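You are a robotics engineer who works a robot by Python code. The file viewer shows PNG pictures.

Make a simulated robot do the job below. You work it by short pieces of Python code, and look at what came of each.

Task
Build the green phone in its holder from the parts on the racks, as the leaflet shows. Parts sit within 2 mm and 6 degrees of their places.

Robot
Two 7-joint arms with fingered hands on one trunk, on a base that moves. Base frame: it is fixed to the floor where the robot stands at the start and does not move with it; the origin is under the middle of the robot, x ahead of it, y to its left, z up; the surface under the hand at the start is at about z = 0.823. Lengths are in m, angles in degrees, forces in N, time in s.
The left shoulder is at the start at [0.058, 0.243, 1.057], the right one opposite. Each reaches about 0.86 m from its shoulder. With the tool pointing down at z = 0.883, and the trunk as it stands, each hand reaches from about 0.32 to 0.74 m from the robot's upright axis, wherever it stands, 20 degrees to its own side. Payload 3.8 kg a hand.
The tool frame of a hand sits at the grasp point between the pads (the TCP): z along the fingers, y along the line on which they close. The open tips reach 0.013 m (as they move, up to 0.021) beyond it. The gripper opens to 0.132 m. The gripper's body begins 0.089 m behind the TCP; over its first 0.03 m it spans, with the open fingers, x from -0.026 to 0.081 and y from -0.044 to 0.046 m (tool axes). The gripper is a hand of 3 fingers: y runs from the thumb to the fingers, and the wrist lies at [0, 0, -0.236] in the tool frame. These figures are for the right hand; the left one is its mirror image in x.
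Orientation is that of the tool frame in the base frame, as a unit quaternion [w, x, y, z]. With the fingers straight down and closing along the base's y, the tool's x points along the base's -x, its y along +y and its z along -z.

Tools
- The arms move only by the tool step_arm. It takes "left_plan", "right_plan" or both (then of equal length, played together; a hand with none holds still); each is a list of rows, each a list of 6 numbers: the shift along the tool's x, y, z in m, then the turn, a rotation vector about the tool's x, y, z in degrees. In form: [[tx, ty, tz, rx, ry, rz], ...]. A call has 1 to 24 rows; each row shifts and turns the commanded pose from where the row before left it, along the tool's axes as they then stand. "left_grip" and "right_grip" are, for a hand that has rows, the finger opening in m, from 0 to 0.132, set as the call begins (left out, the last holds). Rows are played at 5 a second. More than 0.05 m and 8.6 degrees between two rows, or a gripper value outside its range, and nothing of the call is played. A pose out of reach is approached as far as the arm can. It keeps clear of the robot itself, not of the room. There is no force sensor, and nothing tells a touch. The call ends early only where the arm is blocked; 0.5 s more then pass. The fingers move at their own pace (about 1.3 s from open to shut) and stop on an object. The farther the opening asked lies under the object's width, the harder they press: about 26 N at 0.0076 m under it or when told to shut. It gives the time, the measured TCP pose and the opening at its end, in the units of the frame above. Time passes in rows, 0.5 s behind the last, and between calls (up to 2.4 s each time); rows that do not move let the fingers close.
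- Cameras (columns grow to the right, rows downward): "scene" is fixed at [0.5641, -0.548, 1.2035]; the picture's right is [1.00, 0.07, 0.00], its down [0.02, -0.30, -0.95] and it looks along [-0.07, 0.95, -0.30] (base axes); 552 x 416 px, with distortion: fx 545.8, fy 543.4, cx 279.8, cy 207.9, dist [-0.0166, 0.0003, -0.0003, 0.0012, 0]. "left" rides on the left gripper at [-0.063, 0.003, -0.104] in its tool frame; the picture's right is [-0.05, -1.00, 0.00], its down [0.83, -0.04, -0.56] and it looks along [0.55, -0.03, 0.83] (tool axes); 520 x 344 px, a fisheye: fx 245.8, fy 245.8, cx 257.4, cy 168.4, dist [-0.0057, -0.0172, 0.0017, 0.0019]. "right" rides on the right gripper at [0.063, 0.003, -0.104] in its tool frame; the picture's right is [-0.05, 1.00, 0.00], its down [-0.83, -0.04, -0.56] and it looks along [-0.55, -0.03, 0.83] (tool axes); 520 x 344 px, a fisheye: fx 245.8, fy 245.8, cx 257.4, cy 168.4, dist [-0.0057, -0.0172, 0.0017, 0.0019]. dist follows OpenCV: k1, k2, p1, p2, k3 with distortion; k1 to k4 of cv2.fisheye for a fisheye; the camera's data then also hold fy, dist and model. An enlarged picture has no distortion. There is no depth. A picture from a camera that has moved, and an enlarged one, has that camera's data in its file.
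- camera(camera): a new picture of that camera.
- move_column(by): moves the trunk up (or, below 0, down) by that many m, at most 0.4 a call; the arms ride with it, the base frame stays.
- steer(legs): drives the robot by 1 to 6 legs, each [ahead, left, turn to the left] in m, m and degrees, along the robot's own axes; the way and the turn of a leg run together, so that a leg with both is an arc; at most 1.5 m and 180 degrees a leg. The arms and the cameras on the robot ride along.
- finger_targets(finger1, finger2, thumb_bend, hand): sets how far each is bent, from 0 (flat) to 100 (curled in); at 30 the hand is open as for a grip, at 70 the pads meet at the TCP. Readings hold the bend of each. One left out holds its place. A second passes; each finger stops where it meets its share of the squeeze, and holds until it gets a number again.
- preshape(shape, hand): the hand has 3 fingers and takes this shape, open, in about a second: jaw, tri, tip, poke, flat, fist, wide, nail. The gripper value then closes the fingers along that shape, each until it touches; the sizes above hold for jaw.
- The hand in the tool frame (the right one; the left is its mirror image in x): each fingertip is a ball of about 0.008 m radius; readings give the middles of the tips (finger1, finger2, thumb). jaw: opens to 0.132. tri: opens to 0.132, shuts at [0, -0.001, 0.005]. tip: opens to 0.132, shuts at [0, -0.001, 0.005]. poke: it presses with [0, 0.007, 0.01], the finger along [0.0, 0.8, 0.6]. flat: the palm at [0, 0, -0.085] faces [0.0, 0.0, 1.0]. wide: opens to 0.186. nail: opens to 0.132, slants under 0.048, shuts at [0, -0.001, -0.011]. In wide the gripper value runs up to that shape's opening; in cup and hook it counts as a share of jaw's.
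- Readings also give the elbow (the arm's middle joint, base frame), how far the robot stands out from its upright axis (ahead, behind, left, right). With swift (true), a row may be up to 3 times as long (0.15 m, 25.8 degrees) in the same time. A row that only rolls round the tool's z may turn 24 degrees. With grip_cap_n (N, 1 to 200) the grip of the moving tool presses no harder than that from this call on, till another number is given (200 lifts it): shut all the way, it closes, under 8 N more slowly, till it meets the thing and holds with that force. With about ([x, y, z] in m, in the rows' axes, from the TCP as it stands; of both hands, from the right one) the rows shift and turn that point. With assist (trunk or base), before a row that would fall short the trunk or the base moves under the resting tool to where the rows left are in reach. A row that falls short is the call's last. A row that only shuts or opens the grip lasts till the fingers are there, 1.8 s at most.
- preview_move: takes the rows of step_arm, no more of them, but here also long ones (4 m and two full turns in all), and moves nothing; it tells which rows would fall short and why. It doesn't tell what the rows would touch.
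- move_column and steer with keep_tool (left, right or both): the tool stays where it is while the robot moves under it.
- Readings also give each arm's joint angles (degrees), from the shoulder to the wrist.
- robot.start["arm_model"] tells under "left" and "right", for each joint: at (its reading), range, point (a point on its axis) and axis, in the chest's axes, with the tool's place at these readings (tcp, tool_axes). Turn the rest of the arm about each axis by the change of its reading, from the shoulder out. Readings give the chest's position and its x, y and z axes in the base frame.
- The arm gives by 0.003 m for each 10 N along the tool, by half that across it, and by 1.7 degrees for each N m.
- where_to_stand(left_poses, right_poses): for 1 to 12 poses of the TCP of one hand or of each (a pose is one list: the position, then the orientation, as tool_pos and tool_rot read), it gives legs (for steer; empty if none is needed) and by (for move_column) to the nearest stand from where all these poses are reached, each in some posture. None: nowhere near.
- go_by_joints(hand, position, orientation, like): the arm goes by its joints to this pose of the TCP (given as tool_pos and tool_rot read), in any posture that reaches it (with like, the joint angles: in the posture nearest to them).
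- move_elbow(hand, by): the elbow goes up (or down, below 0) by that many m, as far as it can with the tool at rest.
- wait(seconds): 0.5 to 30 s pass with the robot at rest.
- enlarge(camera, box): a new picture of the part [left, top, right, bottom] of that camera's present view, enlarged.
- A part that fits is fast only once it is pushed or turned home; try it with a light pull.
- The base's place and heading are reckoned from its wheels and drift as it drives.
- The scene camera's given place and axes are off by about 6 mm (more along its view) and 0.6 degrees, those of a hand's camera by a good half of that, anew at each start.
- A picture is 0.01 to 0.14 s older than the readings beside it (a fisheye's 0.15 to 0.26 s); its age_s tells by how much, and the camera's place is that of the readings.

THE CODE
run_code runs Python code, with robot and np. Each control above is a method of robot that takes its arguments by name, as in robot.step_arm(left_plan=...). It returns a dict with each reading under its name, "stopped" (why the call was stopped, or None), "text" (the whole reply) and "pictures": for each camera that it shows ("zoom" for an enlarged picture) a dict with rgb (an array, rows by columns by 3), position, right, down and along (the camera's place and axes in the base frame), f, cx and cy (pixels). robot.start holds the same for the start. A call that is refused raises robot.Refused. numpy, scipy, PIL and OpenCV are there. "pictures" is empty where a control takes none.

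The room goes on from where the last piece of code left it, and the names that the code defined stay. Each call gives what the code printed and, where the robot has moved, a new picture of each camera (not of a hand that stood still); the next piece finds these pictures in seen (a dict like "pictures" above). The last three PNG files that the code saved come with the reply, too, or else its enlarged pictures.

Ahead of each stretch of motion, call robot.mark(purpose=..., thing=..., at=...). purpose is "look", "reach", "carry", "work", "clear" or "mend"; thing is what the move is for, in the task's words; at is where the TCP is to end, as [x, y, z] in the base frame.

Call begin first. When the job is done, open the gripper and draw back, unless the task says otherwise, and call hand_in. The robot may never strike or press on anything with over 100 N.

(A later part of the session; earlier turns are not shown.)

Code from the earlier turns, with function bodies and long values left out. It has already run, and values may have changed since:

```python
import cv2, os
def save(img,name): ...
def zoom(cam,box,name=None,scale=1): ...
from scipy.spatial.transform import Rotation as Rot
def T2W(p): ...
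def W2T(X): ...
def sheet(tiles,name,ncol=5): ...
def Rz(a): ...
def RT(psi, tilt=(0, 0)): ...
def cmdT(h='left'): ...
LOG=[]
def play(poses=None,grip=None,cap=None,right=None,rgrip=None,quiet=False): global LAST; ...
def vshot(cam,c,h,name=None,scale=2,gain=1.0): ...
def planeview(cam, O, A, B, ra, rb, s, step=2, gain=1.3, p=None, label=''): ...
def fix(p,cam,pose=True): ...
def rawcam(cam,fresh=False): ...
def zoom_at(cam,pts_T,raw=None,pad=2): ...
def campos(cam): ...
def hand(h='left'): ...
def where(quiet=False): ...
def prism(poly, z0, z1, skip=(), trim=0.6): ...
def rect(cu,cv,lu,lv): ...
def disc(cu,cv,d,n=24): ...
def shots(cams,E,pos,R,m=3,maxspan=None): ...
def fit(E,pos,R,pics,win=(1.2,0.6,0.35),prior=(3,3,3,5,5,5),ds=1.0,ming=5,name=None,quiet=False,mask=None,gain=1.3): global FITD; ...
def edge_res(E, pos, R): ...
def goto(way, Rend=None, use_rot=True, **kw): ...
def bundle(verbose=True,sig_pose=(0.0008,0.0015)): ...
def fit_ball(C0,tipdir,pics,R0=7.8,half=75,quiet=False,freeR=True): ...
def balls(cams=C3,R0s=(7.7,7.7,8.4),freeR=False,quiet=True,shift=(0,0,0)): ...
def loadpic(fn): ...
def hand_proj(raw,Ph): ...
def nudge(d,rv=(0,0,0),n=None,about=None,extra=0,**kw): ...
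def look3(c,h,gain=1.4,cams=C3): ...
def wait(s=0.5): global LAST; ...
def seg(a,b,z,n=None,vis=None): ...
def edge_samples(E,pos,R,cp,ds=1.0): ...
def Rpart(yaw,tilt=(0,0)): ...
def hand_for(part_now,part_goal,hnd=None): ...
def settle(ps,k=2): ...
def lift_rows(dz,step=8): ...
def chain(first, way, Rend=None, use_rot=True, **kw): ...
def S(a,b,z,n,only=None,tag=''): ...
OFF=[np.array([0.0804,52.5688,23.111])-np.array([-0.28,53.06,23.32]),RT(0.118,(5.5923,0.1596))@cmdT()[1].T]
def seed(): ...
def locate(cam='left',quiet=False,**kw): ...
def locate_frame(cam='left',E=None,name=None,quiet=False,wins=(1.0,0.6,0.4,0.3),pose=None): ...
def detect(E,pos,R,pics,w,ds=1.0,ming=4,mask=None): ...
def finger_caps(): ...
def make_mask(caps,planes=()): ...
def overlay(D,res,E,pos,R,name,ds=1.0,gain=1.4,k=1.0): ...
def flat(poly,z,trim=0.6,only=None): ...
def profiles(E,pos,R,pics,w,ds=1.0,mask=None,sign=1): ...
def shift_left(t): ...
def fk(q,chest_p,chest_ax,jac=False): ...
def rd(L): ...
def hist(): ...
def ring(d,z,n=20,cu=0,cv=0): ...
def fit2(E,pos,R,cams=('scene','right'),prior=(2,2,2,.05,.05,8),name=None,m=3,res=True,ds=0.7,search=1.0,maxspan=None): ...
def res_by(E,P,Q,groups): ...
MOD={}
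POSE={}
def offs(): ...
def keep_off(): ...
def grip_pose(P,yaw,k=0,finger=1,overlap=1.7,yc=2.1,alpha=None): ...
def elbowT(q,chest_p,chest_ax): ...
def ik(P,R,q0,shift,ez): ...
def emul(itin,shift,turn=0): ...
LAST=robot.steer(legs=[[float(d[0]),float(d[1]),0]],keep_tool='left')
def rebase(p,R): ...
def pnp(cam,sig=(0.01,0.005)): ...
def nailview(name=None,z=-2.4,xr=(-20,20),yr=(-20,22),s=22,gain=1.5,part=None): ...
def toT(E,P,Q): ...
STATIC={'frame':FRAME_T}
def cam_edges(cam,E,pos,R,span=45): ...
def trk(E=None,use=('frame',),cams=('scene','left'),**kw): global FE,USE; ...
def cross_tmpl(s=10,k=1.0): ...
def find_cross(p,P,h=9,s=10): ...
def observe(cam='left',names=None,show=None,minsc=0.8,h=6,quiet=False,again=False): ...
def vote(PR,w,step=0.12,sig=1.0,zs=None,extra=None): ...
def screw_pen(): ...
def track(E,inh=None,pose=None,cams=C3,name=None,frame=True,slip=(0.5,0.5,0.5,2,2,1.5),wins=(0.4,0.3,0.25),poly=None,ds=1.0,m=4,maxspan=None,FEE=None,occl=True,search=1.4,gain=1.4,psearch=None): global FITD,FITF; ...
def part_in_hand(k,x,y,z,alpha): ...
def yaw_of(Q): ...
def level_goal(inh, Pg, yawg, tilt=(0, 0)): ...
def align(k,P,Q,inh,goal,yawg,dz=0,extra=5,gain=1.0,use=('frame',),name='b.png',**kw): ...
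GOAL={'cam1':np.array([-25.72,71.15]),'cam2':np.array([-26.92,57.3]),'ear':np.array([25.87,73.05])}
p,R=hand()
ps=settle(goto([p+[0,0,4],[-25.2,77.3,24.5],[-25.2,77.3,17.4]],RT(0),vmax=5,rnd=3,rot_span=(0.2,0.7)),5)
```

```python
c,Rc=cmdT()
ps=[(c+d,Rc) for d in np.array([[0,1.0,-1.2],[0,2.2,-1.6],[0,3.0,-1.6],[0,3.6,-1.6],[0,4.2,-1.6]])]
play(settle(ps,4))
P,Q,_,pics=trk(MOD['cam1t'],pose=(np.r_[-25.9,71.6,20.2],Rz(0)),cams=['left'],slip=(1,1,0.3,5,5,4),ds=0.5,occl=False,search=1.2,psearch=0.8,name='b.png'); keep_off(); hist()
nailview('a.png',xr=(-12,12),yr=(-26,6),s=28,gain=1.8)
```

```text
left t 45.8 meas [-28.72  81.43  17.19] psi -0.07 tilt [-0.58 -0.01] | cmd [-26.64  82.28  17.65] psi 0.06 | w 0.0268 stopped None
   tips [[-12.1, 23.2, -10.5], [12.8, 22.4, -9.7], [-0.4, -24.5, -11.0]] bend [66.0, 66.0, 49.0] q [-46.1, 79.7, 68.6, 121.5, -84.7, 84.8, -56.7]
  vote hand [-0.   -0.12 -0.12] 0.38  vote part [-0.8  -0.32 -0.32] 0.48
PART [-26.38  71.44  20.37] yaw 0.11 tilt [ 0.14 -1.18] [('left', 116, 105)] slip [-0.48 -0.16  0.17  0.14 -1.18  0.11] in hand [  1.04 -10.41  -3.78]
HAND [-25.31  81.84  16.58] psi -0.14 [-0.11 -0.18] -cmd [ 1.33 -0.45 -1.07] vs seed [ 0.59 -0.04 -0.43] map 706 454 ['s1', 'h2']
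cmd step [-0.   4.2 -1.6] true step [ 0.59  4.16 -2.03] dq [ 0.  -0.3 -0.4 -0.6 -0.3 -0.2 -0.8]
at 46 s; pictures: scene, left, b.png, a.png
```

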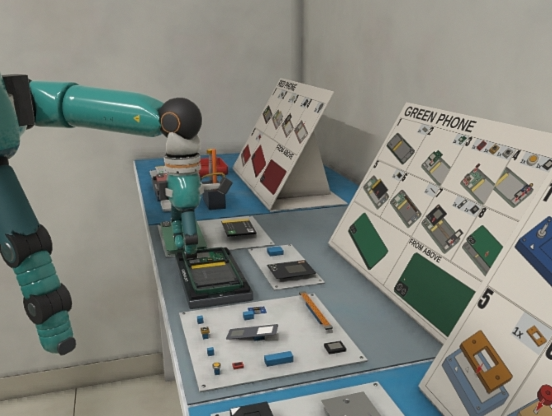

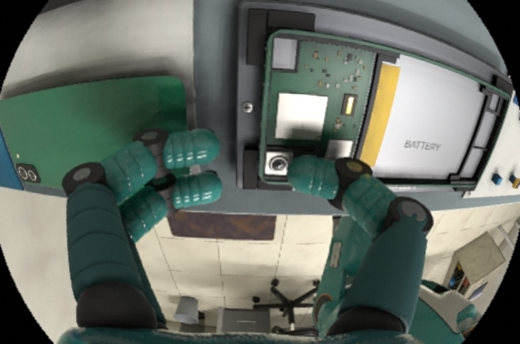

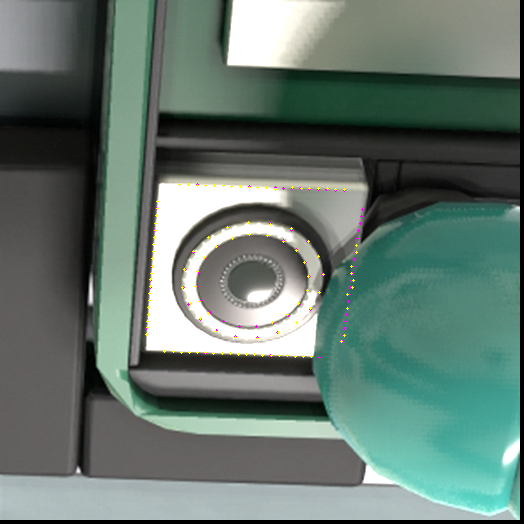

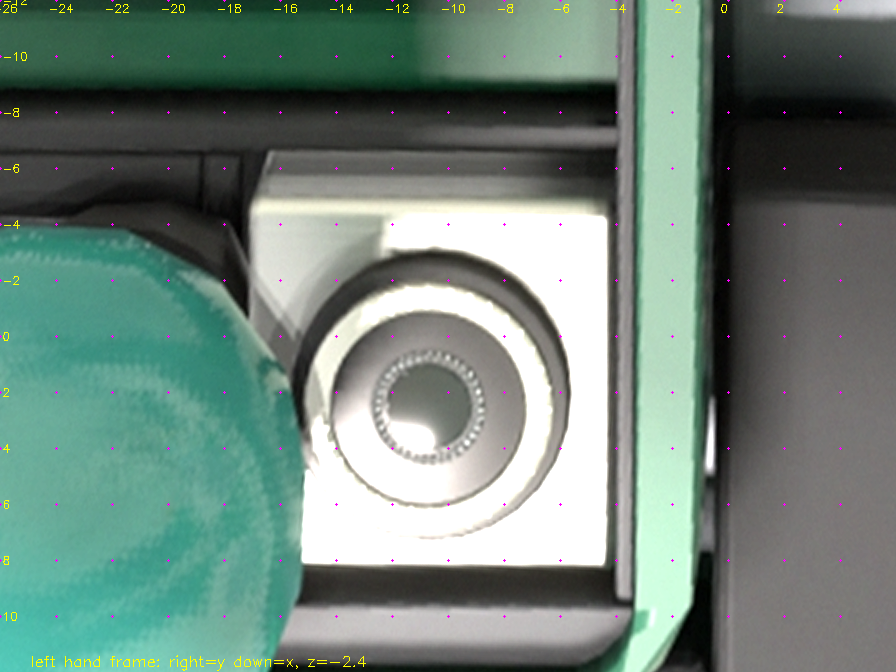

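```python
def press(xy_hand,z_contact,clear,depth=5.0,Rend=None,pre=None,dwell=2,lift=True,vmax=8,grip=None):
    p,R=hand(); x,y=xy_hand
    way=(pre or [])+[[p[0],p[1],clear],[x,y,clear],[x,y,z_contact+0.5]]
    ps=goto(way,Rend,vmax=vmax,rnd=3,rot_span=(0.2,0.8))
    ps=chain(ps,[[x,y,z_contact-depth]],vmax=2.8); ps=settle(ps,dwell)
    if lift: ps=chain(ps,[[x,y,clear+3]],vmax=7)
    return ps
robot.mark(purpose='work',thing='grey camera',at=T2W([-25.3,91.4,18.9]).round(4).tolist())
p,R=hand(); OFF[0][2]=-0.9
ps=press((-25.3,91.4),18.9,22.5,pre=[p+[0,-0.8,1]]); print(len(ps))
play(settle(ps,2))
P,Q,_,pics=trk(MOD['cam1t'],pose=(np.r_[-26.2,71.44,20.4],Rz(0)),cams=['left'],slip=(1,1,0.3,5,5,4),ds=0.5,occl=True,search=1.5,psearch=0.5,name='b.png'); keep_off(); hist()
```

```text
9
left t 48.5 meas [-27.44  89.61  26.19] psi 0.04 tilt [-0.58 -0.01] | cmd [-26.63  91.85  26.4 ] psi 0.06 | w 0.0277 stopped None
   tips [[-12.1, 23.2, -10.5], [12.8, 22.4, -9.7], [-0.3, -22.9, -11.4]] bend [66.0, 66.0, 50.0] q [-45.9, 79.0, 68.8, 120.2, -84.5, 86.0, -58.5]
  vote part [-0.38  0.34  0.22] 0.38
PART [-26.39  71.6   20.44] yaw -0.72 tilt [-2.29 -0.04] [('left', 47, 39)] slip [-0.19  0.16  0.04 -2.29 -0.05 -0.73] in hand [  1.21 -19.85   4.98]
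HAND [-25.14  91.45  25.39] psi -0.12 [-0.08 -0.07] -cmd [ 1.49 -0.39 -1.01] vs seed [ 0.16  0.05 -0.11] map 671 474 ['s1', 'm1', 'h2']
cmd step [0.01 9.56 8.75] true step [0.17 9.61 8.81] dq [ 0.2 -0.7  0.2 -1.3  0.2  1.2 -1.8]
at 48 s; pictures: scene, left, b.png
```

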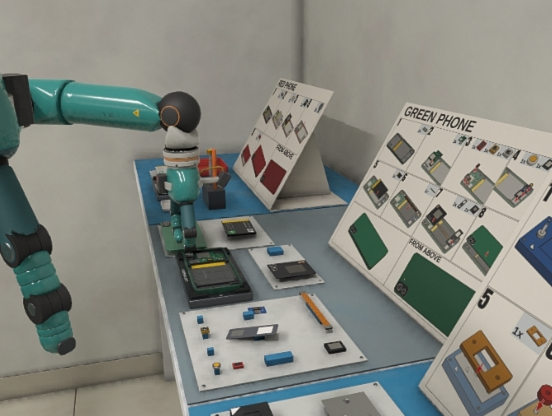

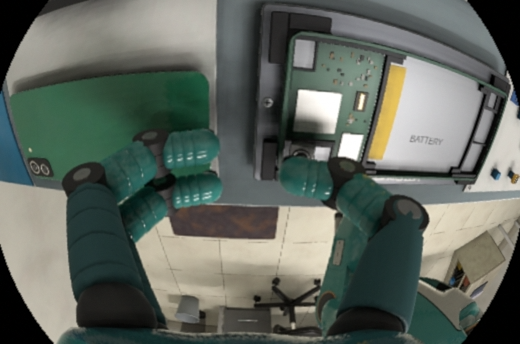

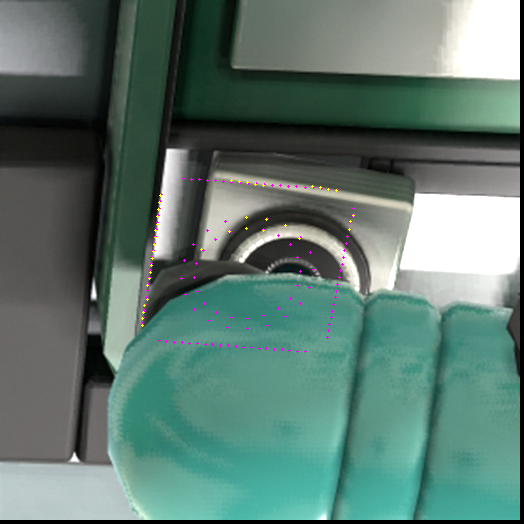

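```python
for P_,Q_ in ps: print(P_.round(2)+OFF[0].round(2))
sheet([planeview('left',[0,0,21],[0,-1,0],[-1,0,0],(-82,-54),(14,38),32,gain=1.6)],'a.png')
vshot('scene',[-26,66,21],(10,8,5),'c.png',gain=2.0)
```

```text
[-25.15  82.09  21.33]
[-25.14  88.72  22.38]
[-25.14  91.46  19.29]
[-25.14  91.46  16.54]
[-25.14  91.46  13.79]
[-25.14  91.46  13.79]
[-25.14  91.46  13.79]
[-25.14  91.46  19.59]
[-25.14  91.46  25.39]
at 48 s; pictures: a.png, c.png
```

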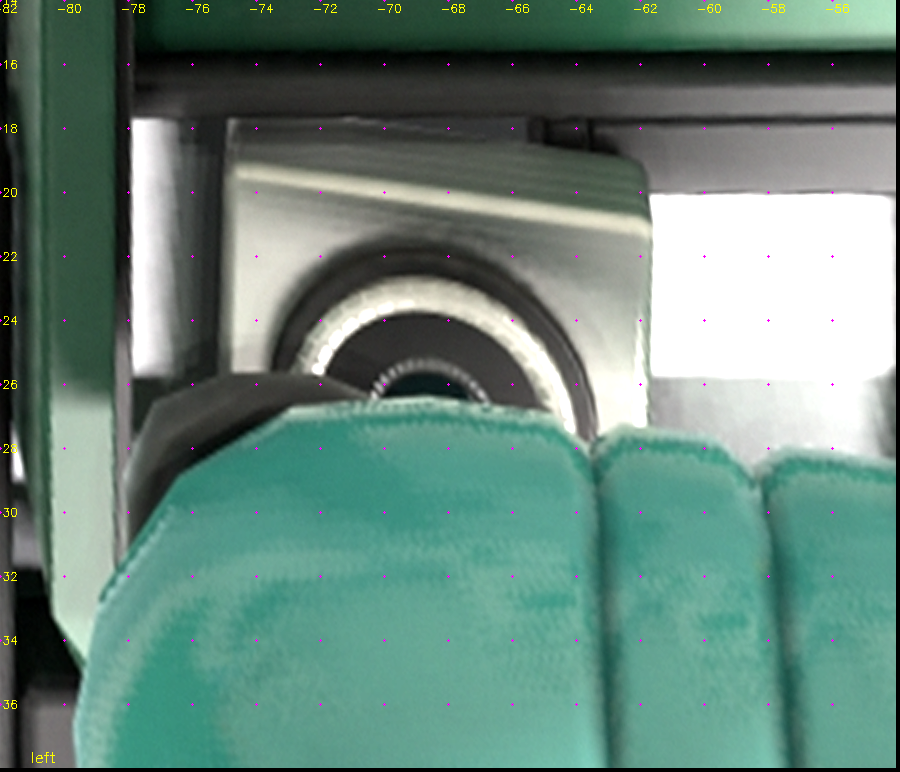

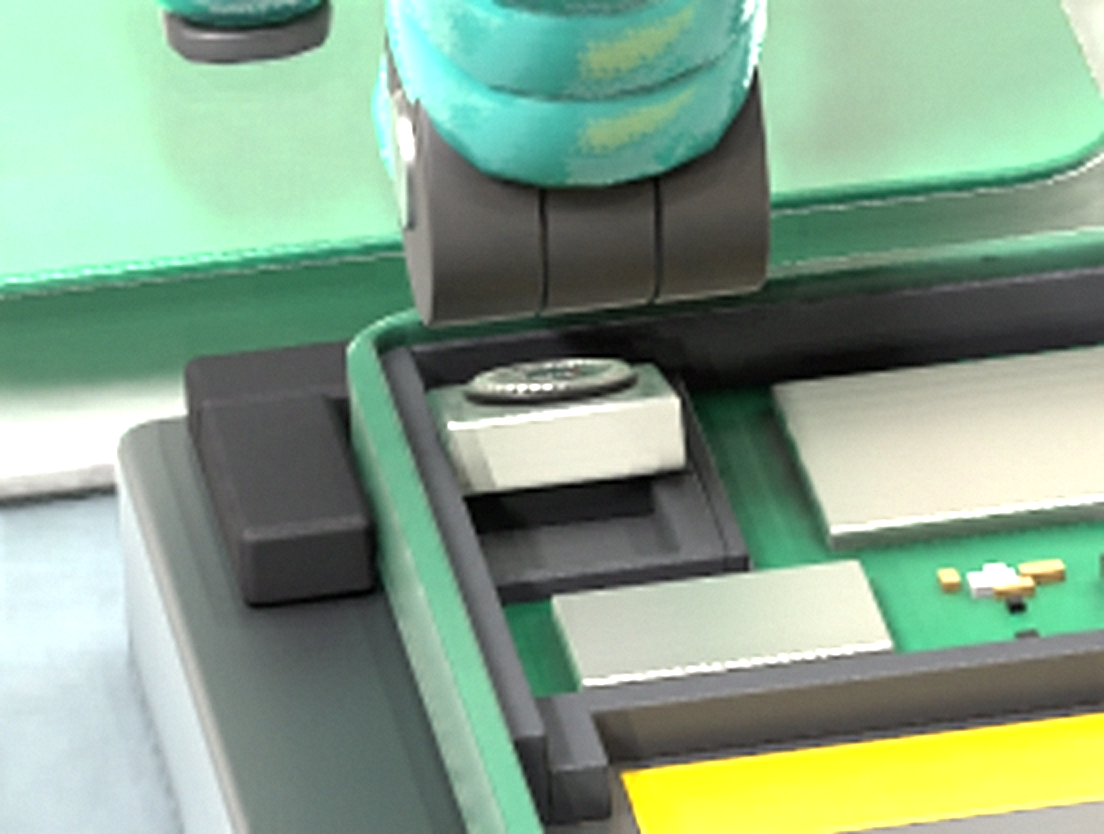

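```python
vshot('left',(-25,68,19),(16,20,4),'a.png',gain=1.2)
vshot('scene',(-25,68,19),(22,22,8),'b.png',gain=1.4)
print(hand(),cmdT(),OFF)
```

```text
(array([-25.1429,  91.4513,  25.3864]), array([[-1.    ,  0.002 ,  0.0012],
       [ 0.002 ,  1.    , -0.0014],
       [-0.0012, -0.0014, -1.    ]])) (array([-26.6306,  91.8453,  26.4   ]), array([[-1.    , -0.001 ,  0.0004],
       [-0.001 ,  1.    , -0.0006],
       [-0.0004, -0.0006, -1.    ]])) [array([ 1.4876, -0.394 , -1.0136]), array([[ 1.    ,  0.003 , -0.0008],
       [-0.003 ,  1.    ,  0.0008],
       [ 0.0008, -0.0007,  1.    ]])]
at 48 s; pictures: a.png, b.png
```

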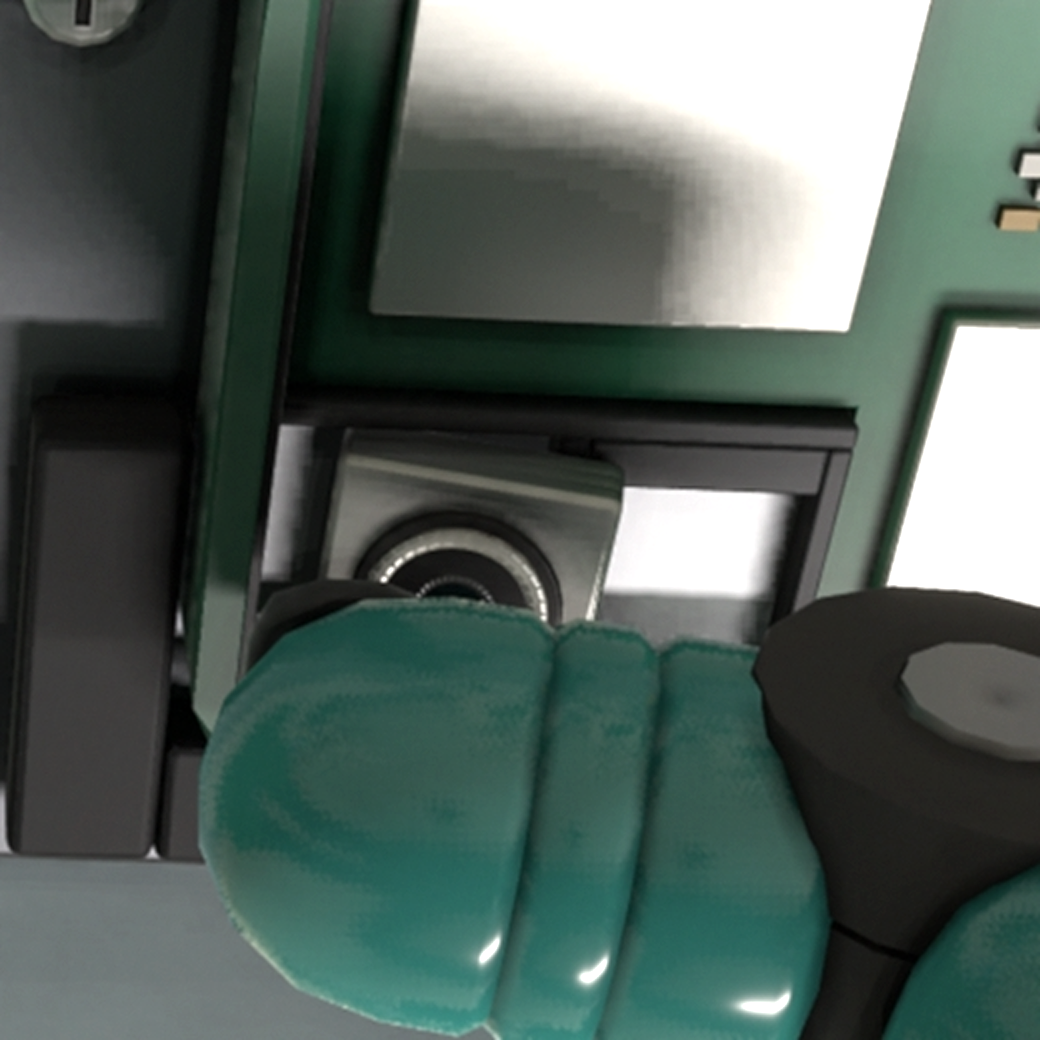

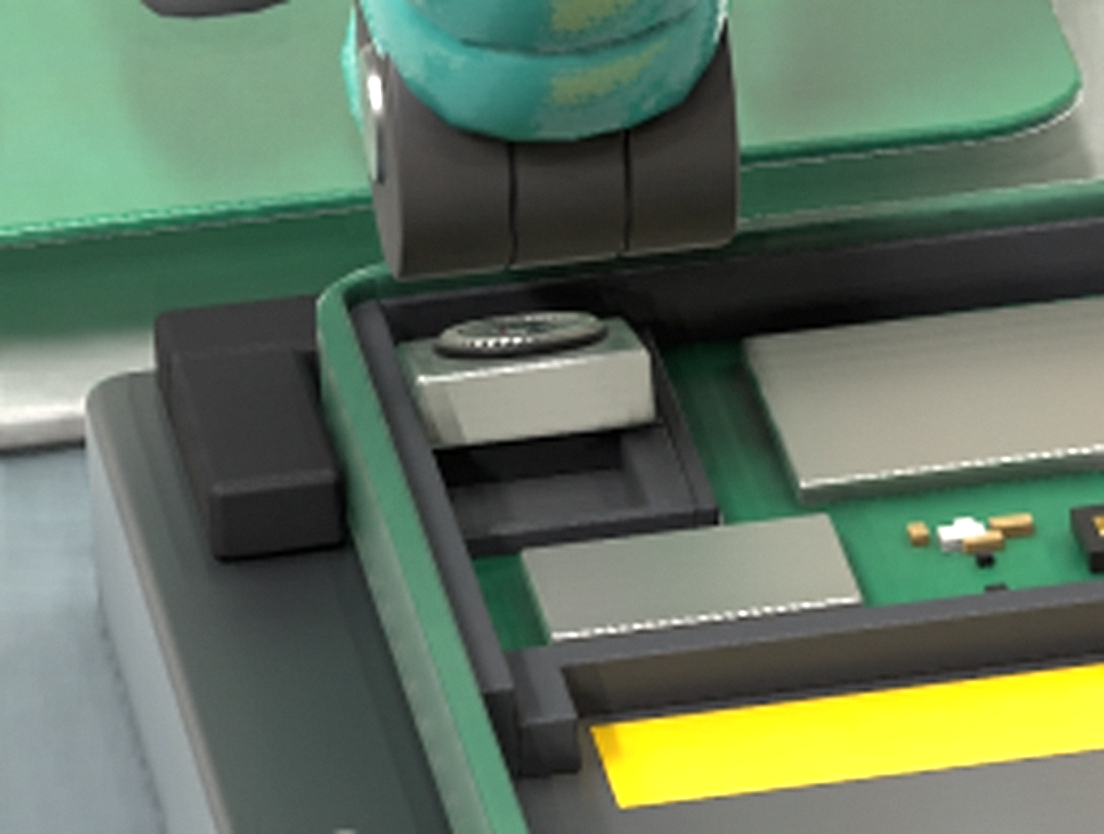

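```python
nailview('a.png',yr=(-28,24))
print(LAST['left_fingertips'],LAST['left_width'],LAST['left_bend'])
for l in LOG[-8:]:
    print(l[0],W2T(l[1]['left'][0]).round(2),l[2]['t'],(np.array(l[2]['left_fingertips'])*1000).round(1).tolist(),l[2]['left_width'])
print(GOAL); print(MOD.keys(),POSE.keys(),STATIC.keys())
p=robot.camera(camera='scene')['pictures']['scene']; save(cv2.resize(p['rgb'],None,fx=2,fy=2,interpolation=cv2.INTER_CUBIC),'b.png')
p=robot.camera(camera='left')['pictures']['left']; save(cv2.resize(p['rgb'],None,fx=2,fy=2,interpolation=cv2.INTER_CUBIC),'c.png')
```

```text
[[-0.0121, 0.0232, -0.0105], [0.0128, 0.0224, -0.0097], [-0.0003, -0.0229, -0.0114]] 0.0277 [66.0, 66.0, 50.0]
19 [ -11.94 -137.52    8.9 ] 34.1 [[-11.5, 10.7, -9.8], [12.5, 7.4, -11.0], [-0.8, -11.4, -11.8]] 0.0032
20 [-33.21  69.16  23.41] 38.0 [[-11.5, 10.7, -9.8], [12.5, 7.4, -11.0], [0.1, -11.9, -11.5]] 0.0031
21 [-33.46  69.56  22.51] 39.3 [[-11.5, 10.7, -9.8], [12.5, 7.4, -11.0], [0.1, -11.9, -11.5]] 0.0031
22 [-33.99  69.97  22.81] 40.4 [[-11.5, 10.7, -9.8], [12.5, 7.4, -11.0], [0.1, -11.9, -11.5]] 0.0031
23 [-33.99  69.97  22.81] 41.8 [[-12.5, 13.5, -11.3], [11.9, 14.7, -10.2], [-0.2, -14.7, -11.9]] 0.0117
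24 [-26.64  78.08  19.25] 43.9 [[-12.1, 23.2, -10.5], [12.8, 22.4, -9.7], [-0.4, -24.5, -11.0]] 0.0268
25 [-26.64  82.28  17.65] 45.8 [[-12.1, 23.2, -10.5], [12.8, 22.4, -9.7], [-0.4, -24.5, -11.0]] 0.0268
26 [-26.63  91.85  26.4 ] 48.5 [[-12.1, 23.2, -10.5], [12.8, 22.4, -9.7], [-0.3, -22.9, -11.4]] 0.0277
{'cam1': array([-25.72,  71.15]), 'cam2': array([-26.92,  57.3 ]), 'ear': array([25.87, 73.05])}
dict_keys(['cam1', 'cam2', 'ear', 'motor', 'spk', 'cam1t']) dict_keys(['cam1', 'cam2', 'ear', 'motor', 'spk']) dict_keys(['frame', 'cam1', 'cam2', 'ear', 'motor', 'spk'])
at 48 s; pictures: a.png, b.png, c.png
```

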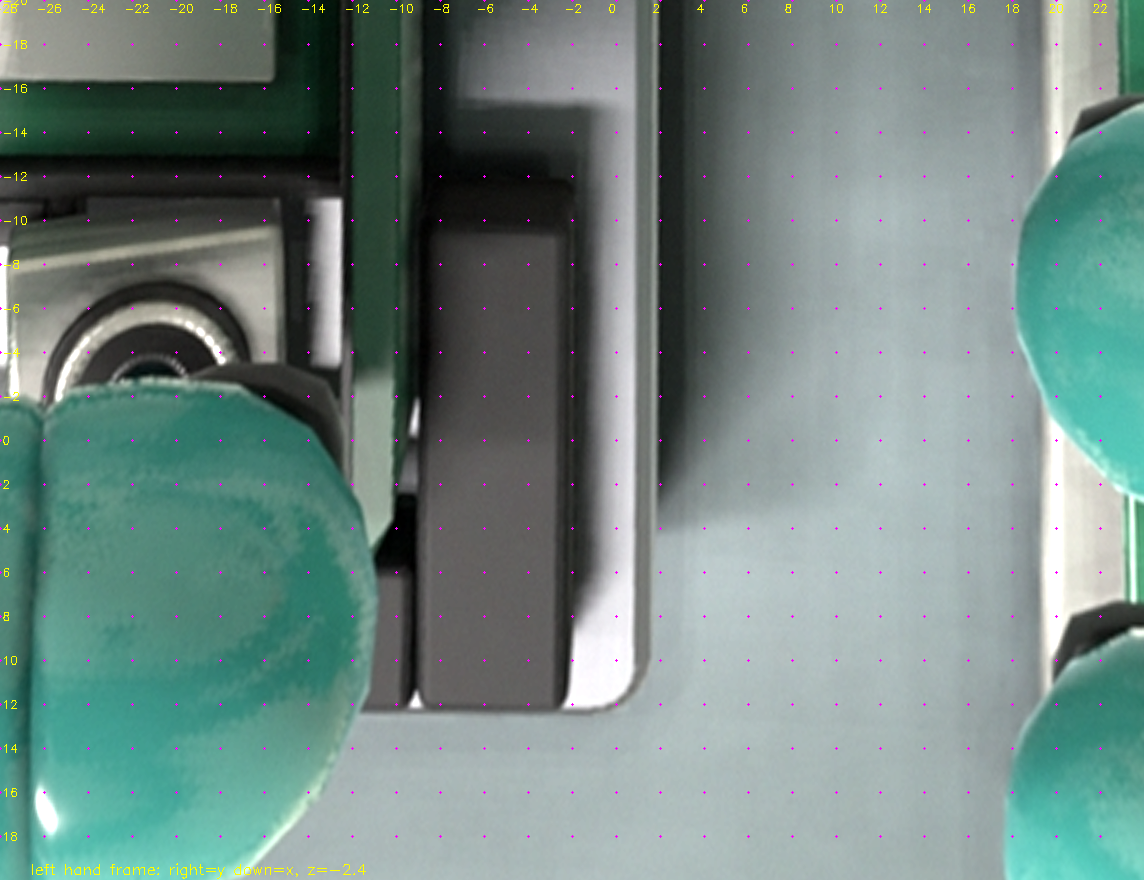

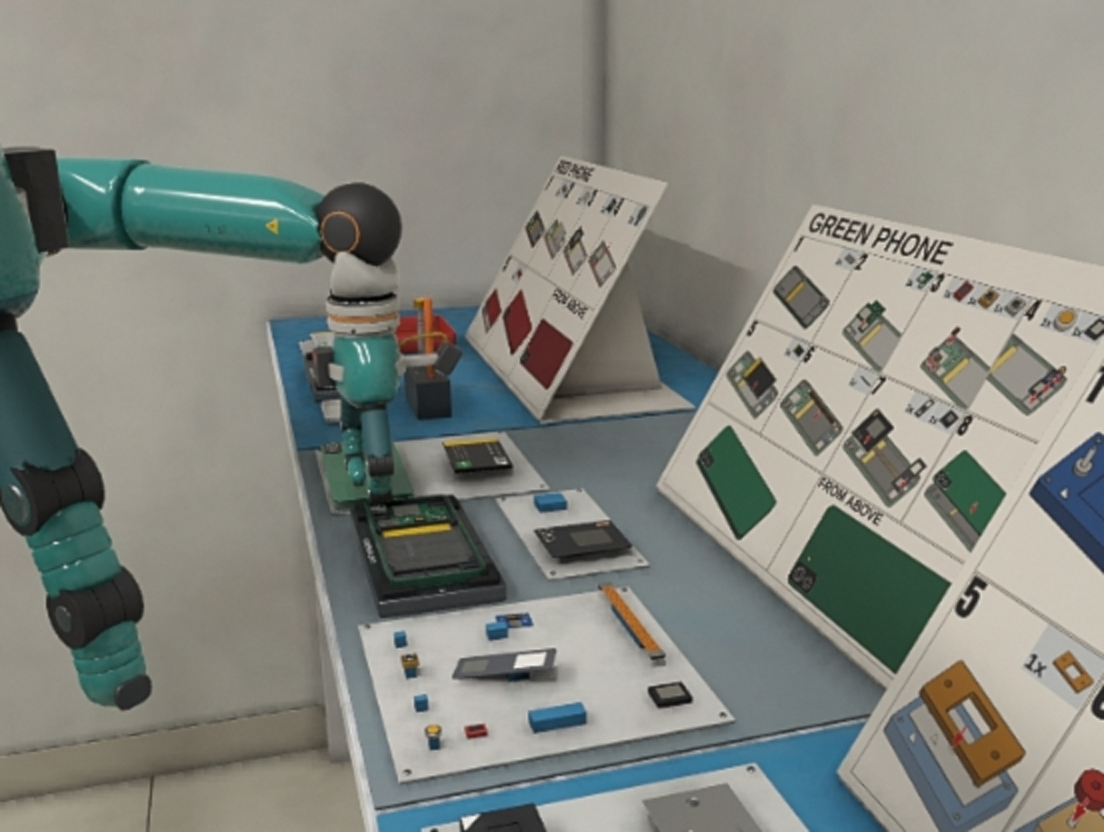

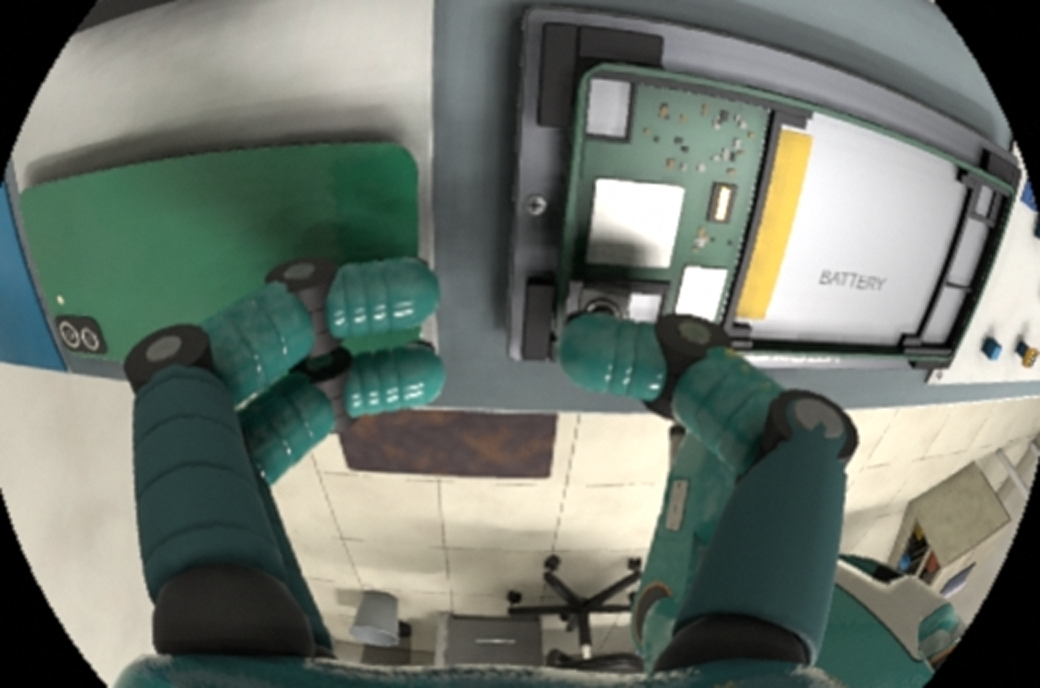

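```python
try:
    balls(cams=['left','scene'])
except Exception as e: print(e)
zoom('scene',(400,110,552,260),'a.png',scale=2)
zoom('scene',(340,150,450,260),'b.png',scale=2)
zoom('scene',(410,185,520,295),'c.png',scale=2)
```

```text
f1 table [-15.41 116.56  33.91] hand [-9.69 25.11 -8.54] R 7.7 read [-12.1  23.2 -10.5]
f2 table [-37.21 115.99  35.93] hand [ 12.1   24.5  -10.59] R 7.7 read [12.8 22.4 -9.7]
th table [-30.45  71.42  30.94] hand [  5.26 -20.05  -5.53] R 8.4 read [ -0.3 -22.9 -11.4]
at 48 s; pictures: a.png, b.png, c.png
```

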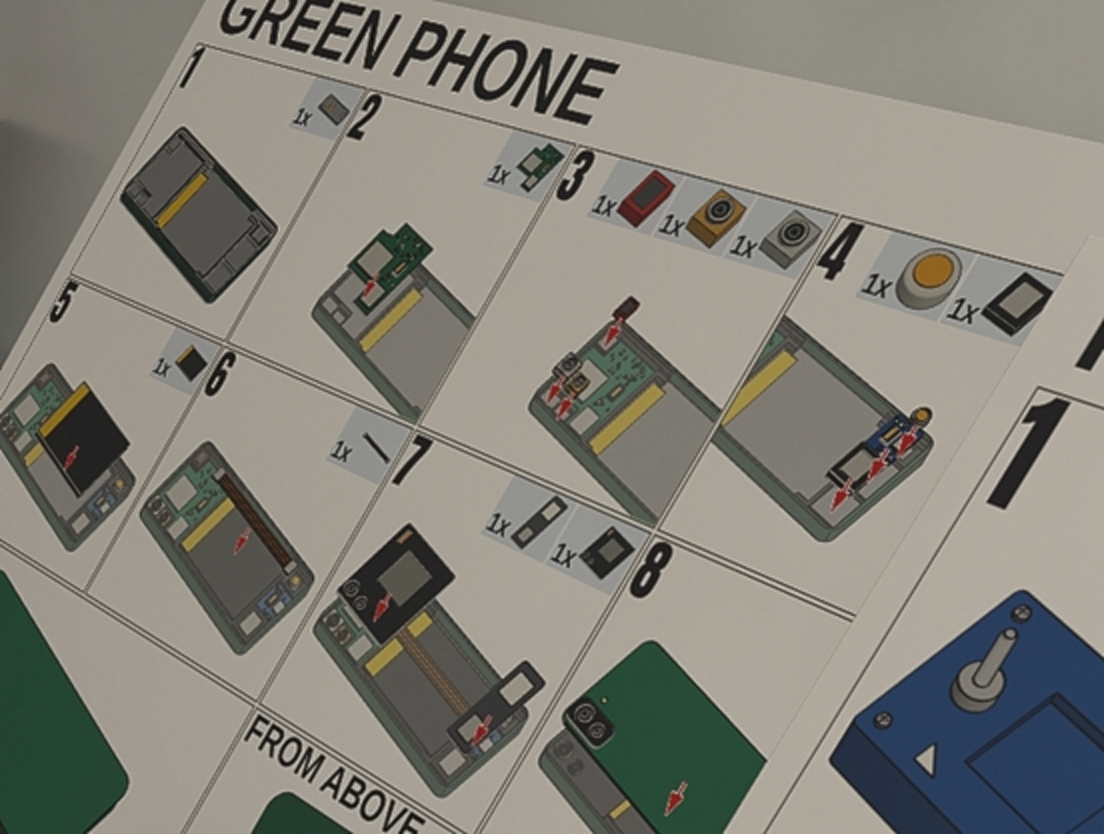

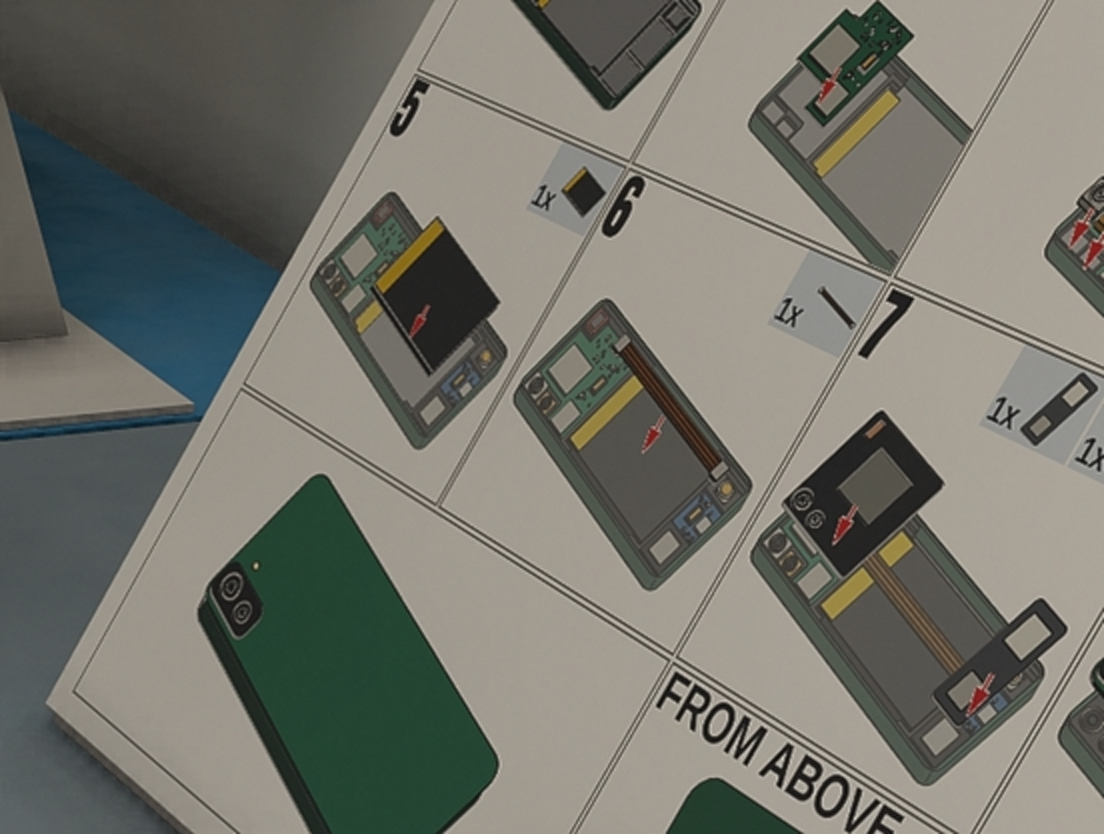

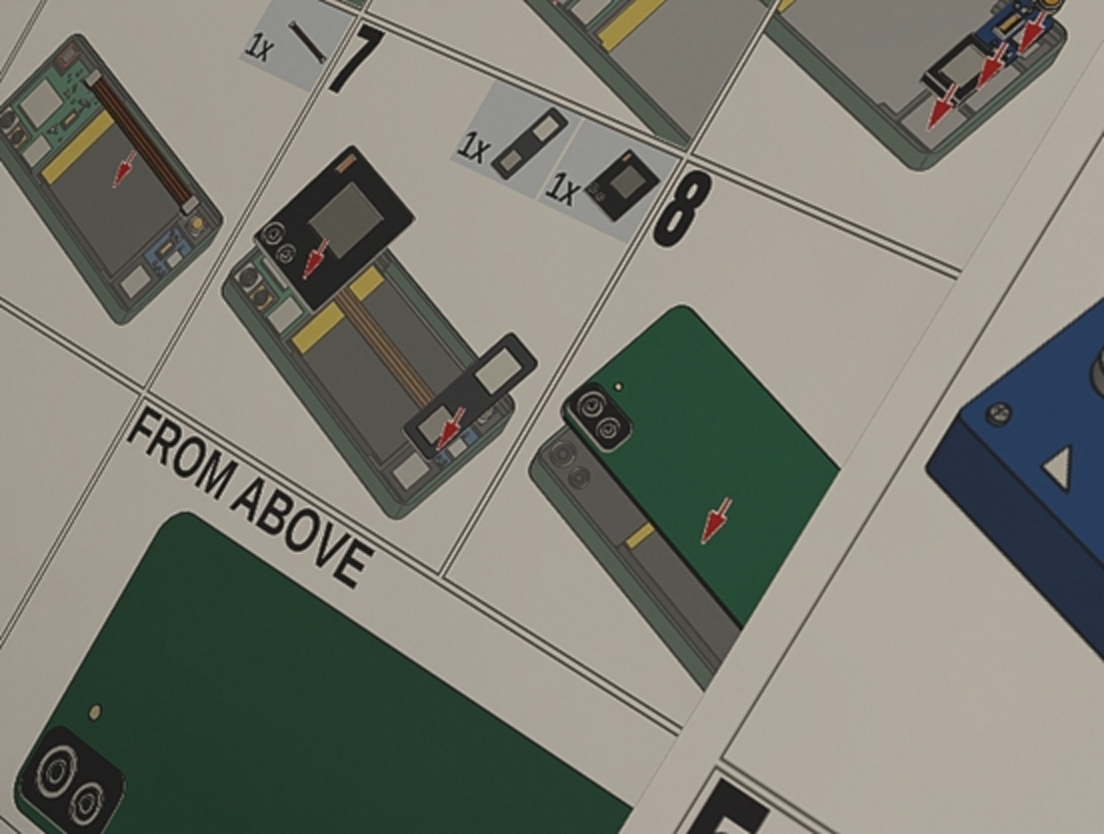

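```python
robot.mark(purpose='mend',thing='grey camera',at=T2W([-25.3,80,16.9]).tolist())
ps=goto([[-25.3,74.0,25.4],[-25.3,73.0,17.3]],RT(0),vmax=6,rnd=3)
play(settle(ps,4))
P,Q,inh,pics=trk(); keep_off(); hist()
vshot('left',(-25,64,19),(16,20,4),'a.png',gain=1.2)
vshot('scene',(-25,64,19),(22,22,8),'b.png',gain=1.4)
```

```text
left t 50.6 meas [-29.37  72.06  17.99] psi -0.07 tilt [-0.58 -0.01] | cmd [-26.79  73.39  18.31] psi 0.17 | w 0.0288 stopped None
   tips [[-12.1, 23.2, -10.5], [12.8, 22.4, -9.7], [0.2, -23.8, -12.0]] bend [66.0, 66.0, 50.0] q [-45.3, 80.6, 67.0, 122.6, -85.2, 84.3, -54.7]
  vote hand [0.16 0.04 0.04] 0.39
HAND [-25.82  72.56  17.21] psi -0.15 [-0.04  0.12] -cmd [ 0.97 -0.83 -1.11] vs seed [-0.52 -0.44 -0.09] map 720 446 ['s1', 'h2']
cmd step [ -0.16 -18.45  -8.09] true step [ -0.67 -18.89  -8.18] dq [ 0.6  1.6 -1.8  2.4 -0.7 -1.7  3.8]
at 51 s; pictures: scene, left, a.png, b.png
```

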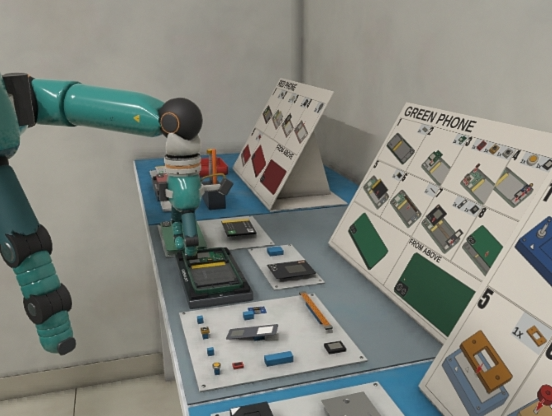

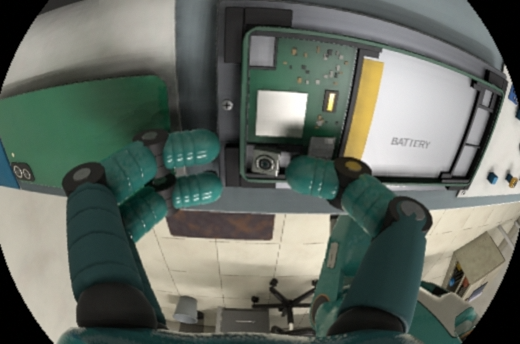

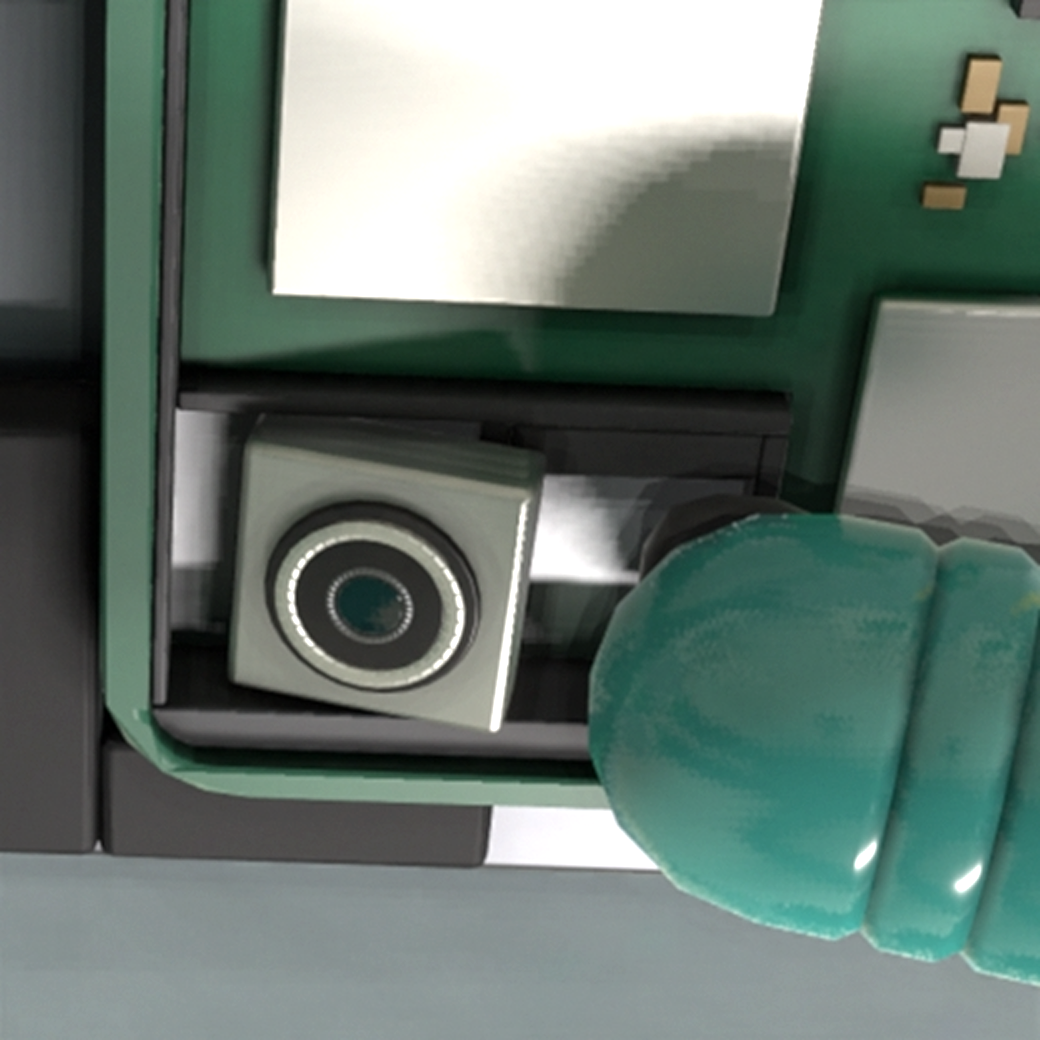

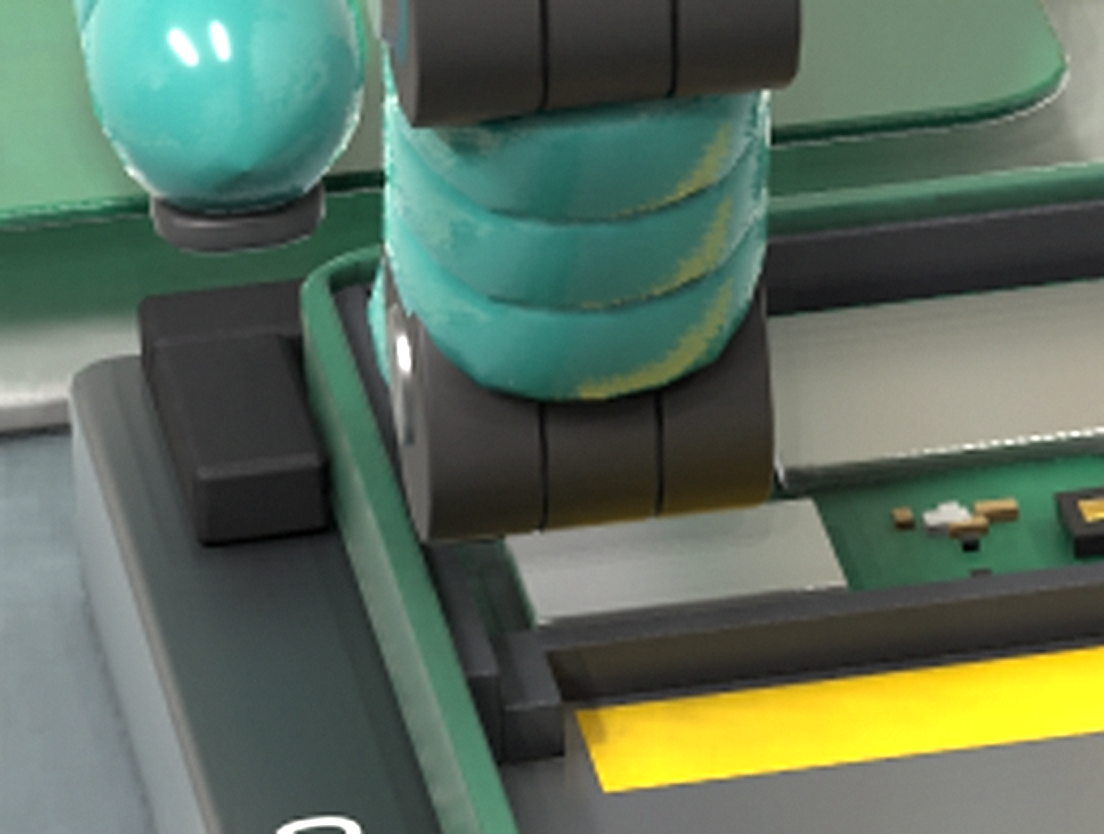

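```python
nailview('a.png',yr=(-30,10),xr=(-14,14),s=28,gain=2.0)
P,Q,inh,pics=trk(MOD['cam1t'],pose=(np.array([-25.7,68.4,21.6]),Rot.from_rotvec([np.radians(-12.5),0,0]).as_matrix()),cams=['left'],slip=(1,1,0.3,3,3,5),name='b.png',occl=False,search=0.8)
```

```text
vote hand [0.16 0.04 0.04] 0.36  vote part [-0.8   0.52  0.04] 0.46
PART [-26.1   68.84  22.11] yaw 0.78 tilt [-13.25   0.19] [('left', 75, 67)] slip [-0.4   0.44  0.51 -0.75  0.36  0.78] in hand [ 0.29 -3.73 -4.88]
HAND [-25.82  72.56  17.23] psi -0.15 [-0.03  0.18] -cmd [ 0.97 -0.83 -1.09] vs seed [-0.   -0.    0.02] map 734 467 ['s1', 'h2']
at 51 s; pictures: a.png, b.png
```

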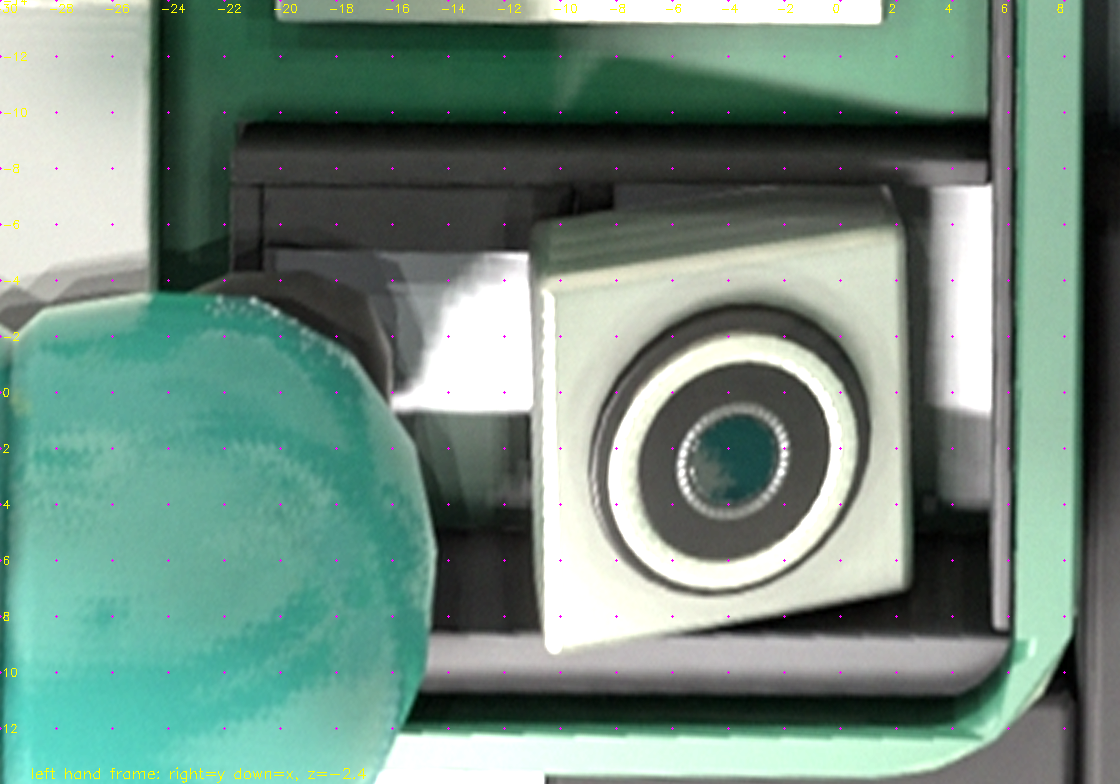

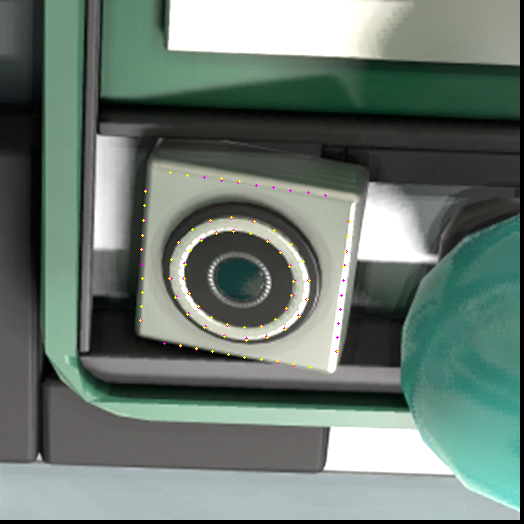

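```python
ps=goto([[-25.6,76.5,16.9],[-25.6,80.9,16.8]],vmax=1.6,rnd=1)
print(len(ps))
play(settle(ps,4))
P,Q,inh,pics=trk(); keep_off(); hist()
nailview('a.png',yr=(-30,10),xr=(-14,14),s=28,gain=1.6)
```

```text
7
left t 52.9 meas [-29.66  79.22  18.69] psi -0.07 tilt [-0.58 -0.01] | cmd [-26.57  81.73  17.91] psi 0.17 | w 0.0288 stopped None
   tips [[-12.1, 23.2, -10.5], [12.8, 22.4, -9.7], [0.2, -23.8, -12.0]] bend [66.0, 66.0, 50.0] q [-45.3, 79.9, 67.0, 121.5, -85.3, 84.5, -56.4]
  vote hand [ 0.16 -0.08  0.04] 0.37
HAND [-25.15  80.85  17.39] psi -0.14 [-0.02  0.03] -cmd [ 1.42 -0.89 -0.51] vs seed [ 0.45 -0.05  0.59] map 636 364 ['s1', 'h2']
cmd step [ 0.22  8.34 -0.41] true step [0.67 8.28 0.19] dq [ 0.  -0.7  0.  -1.1 -0.1  0.2 -1.7]
at 53 s; pictures: scene, left, a.png
```

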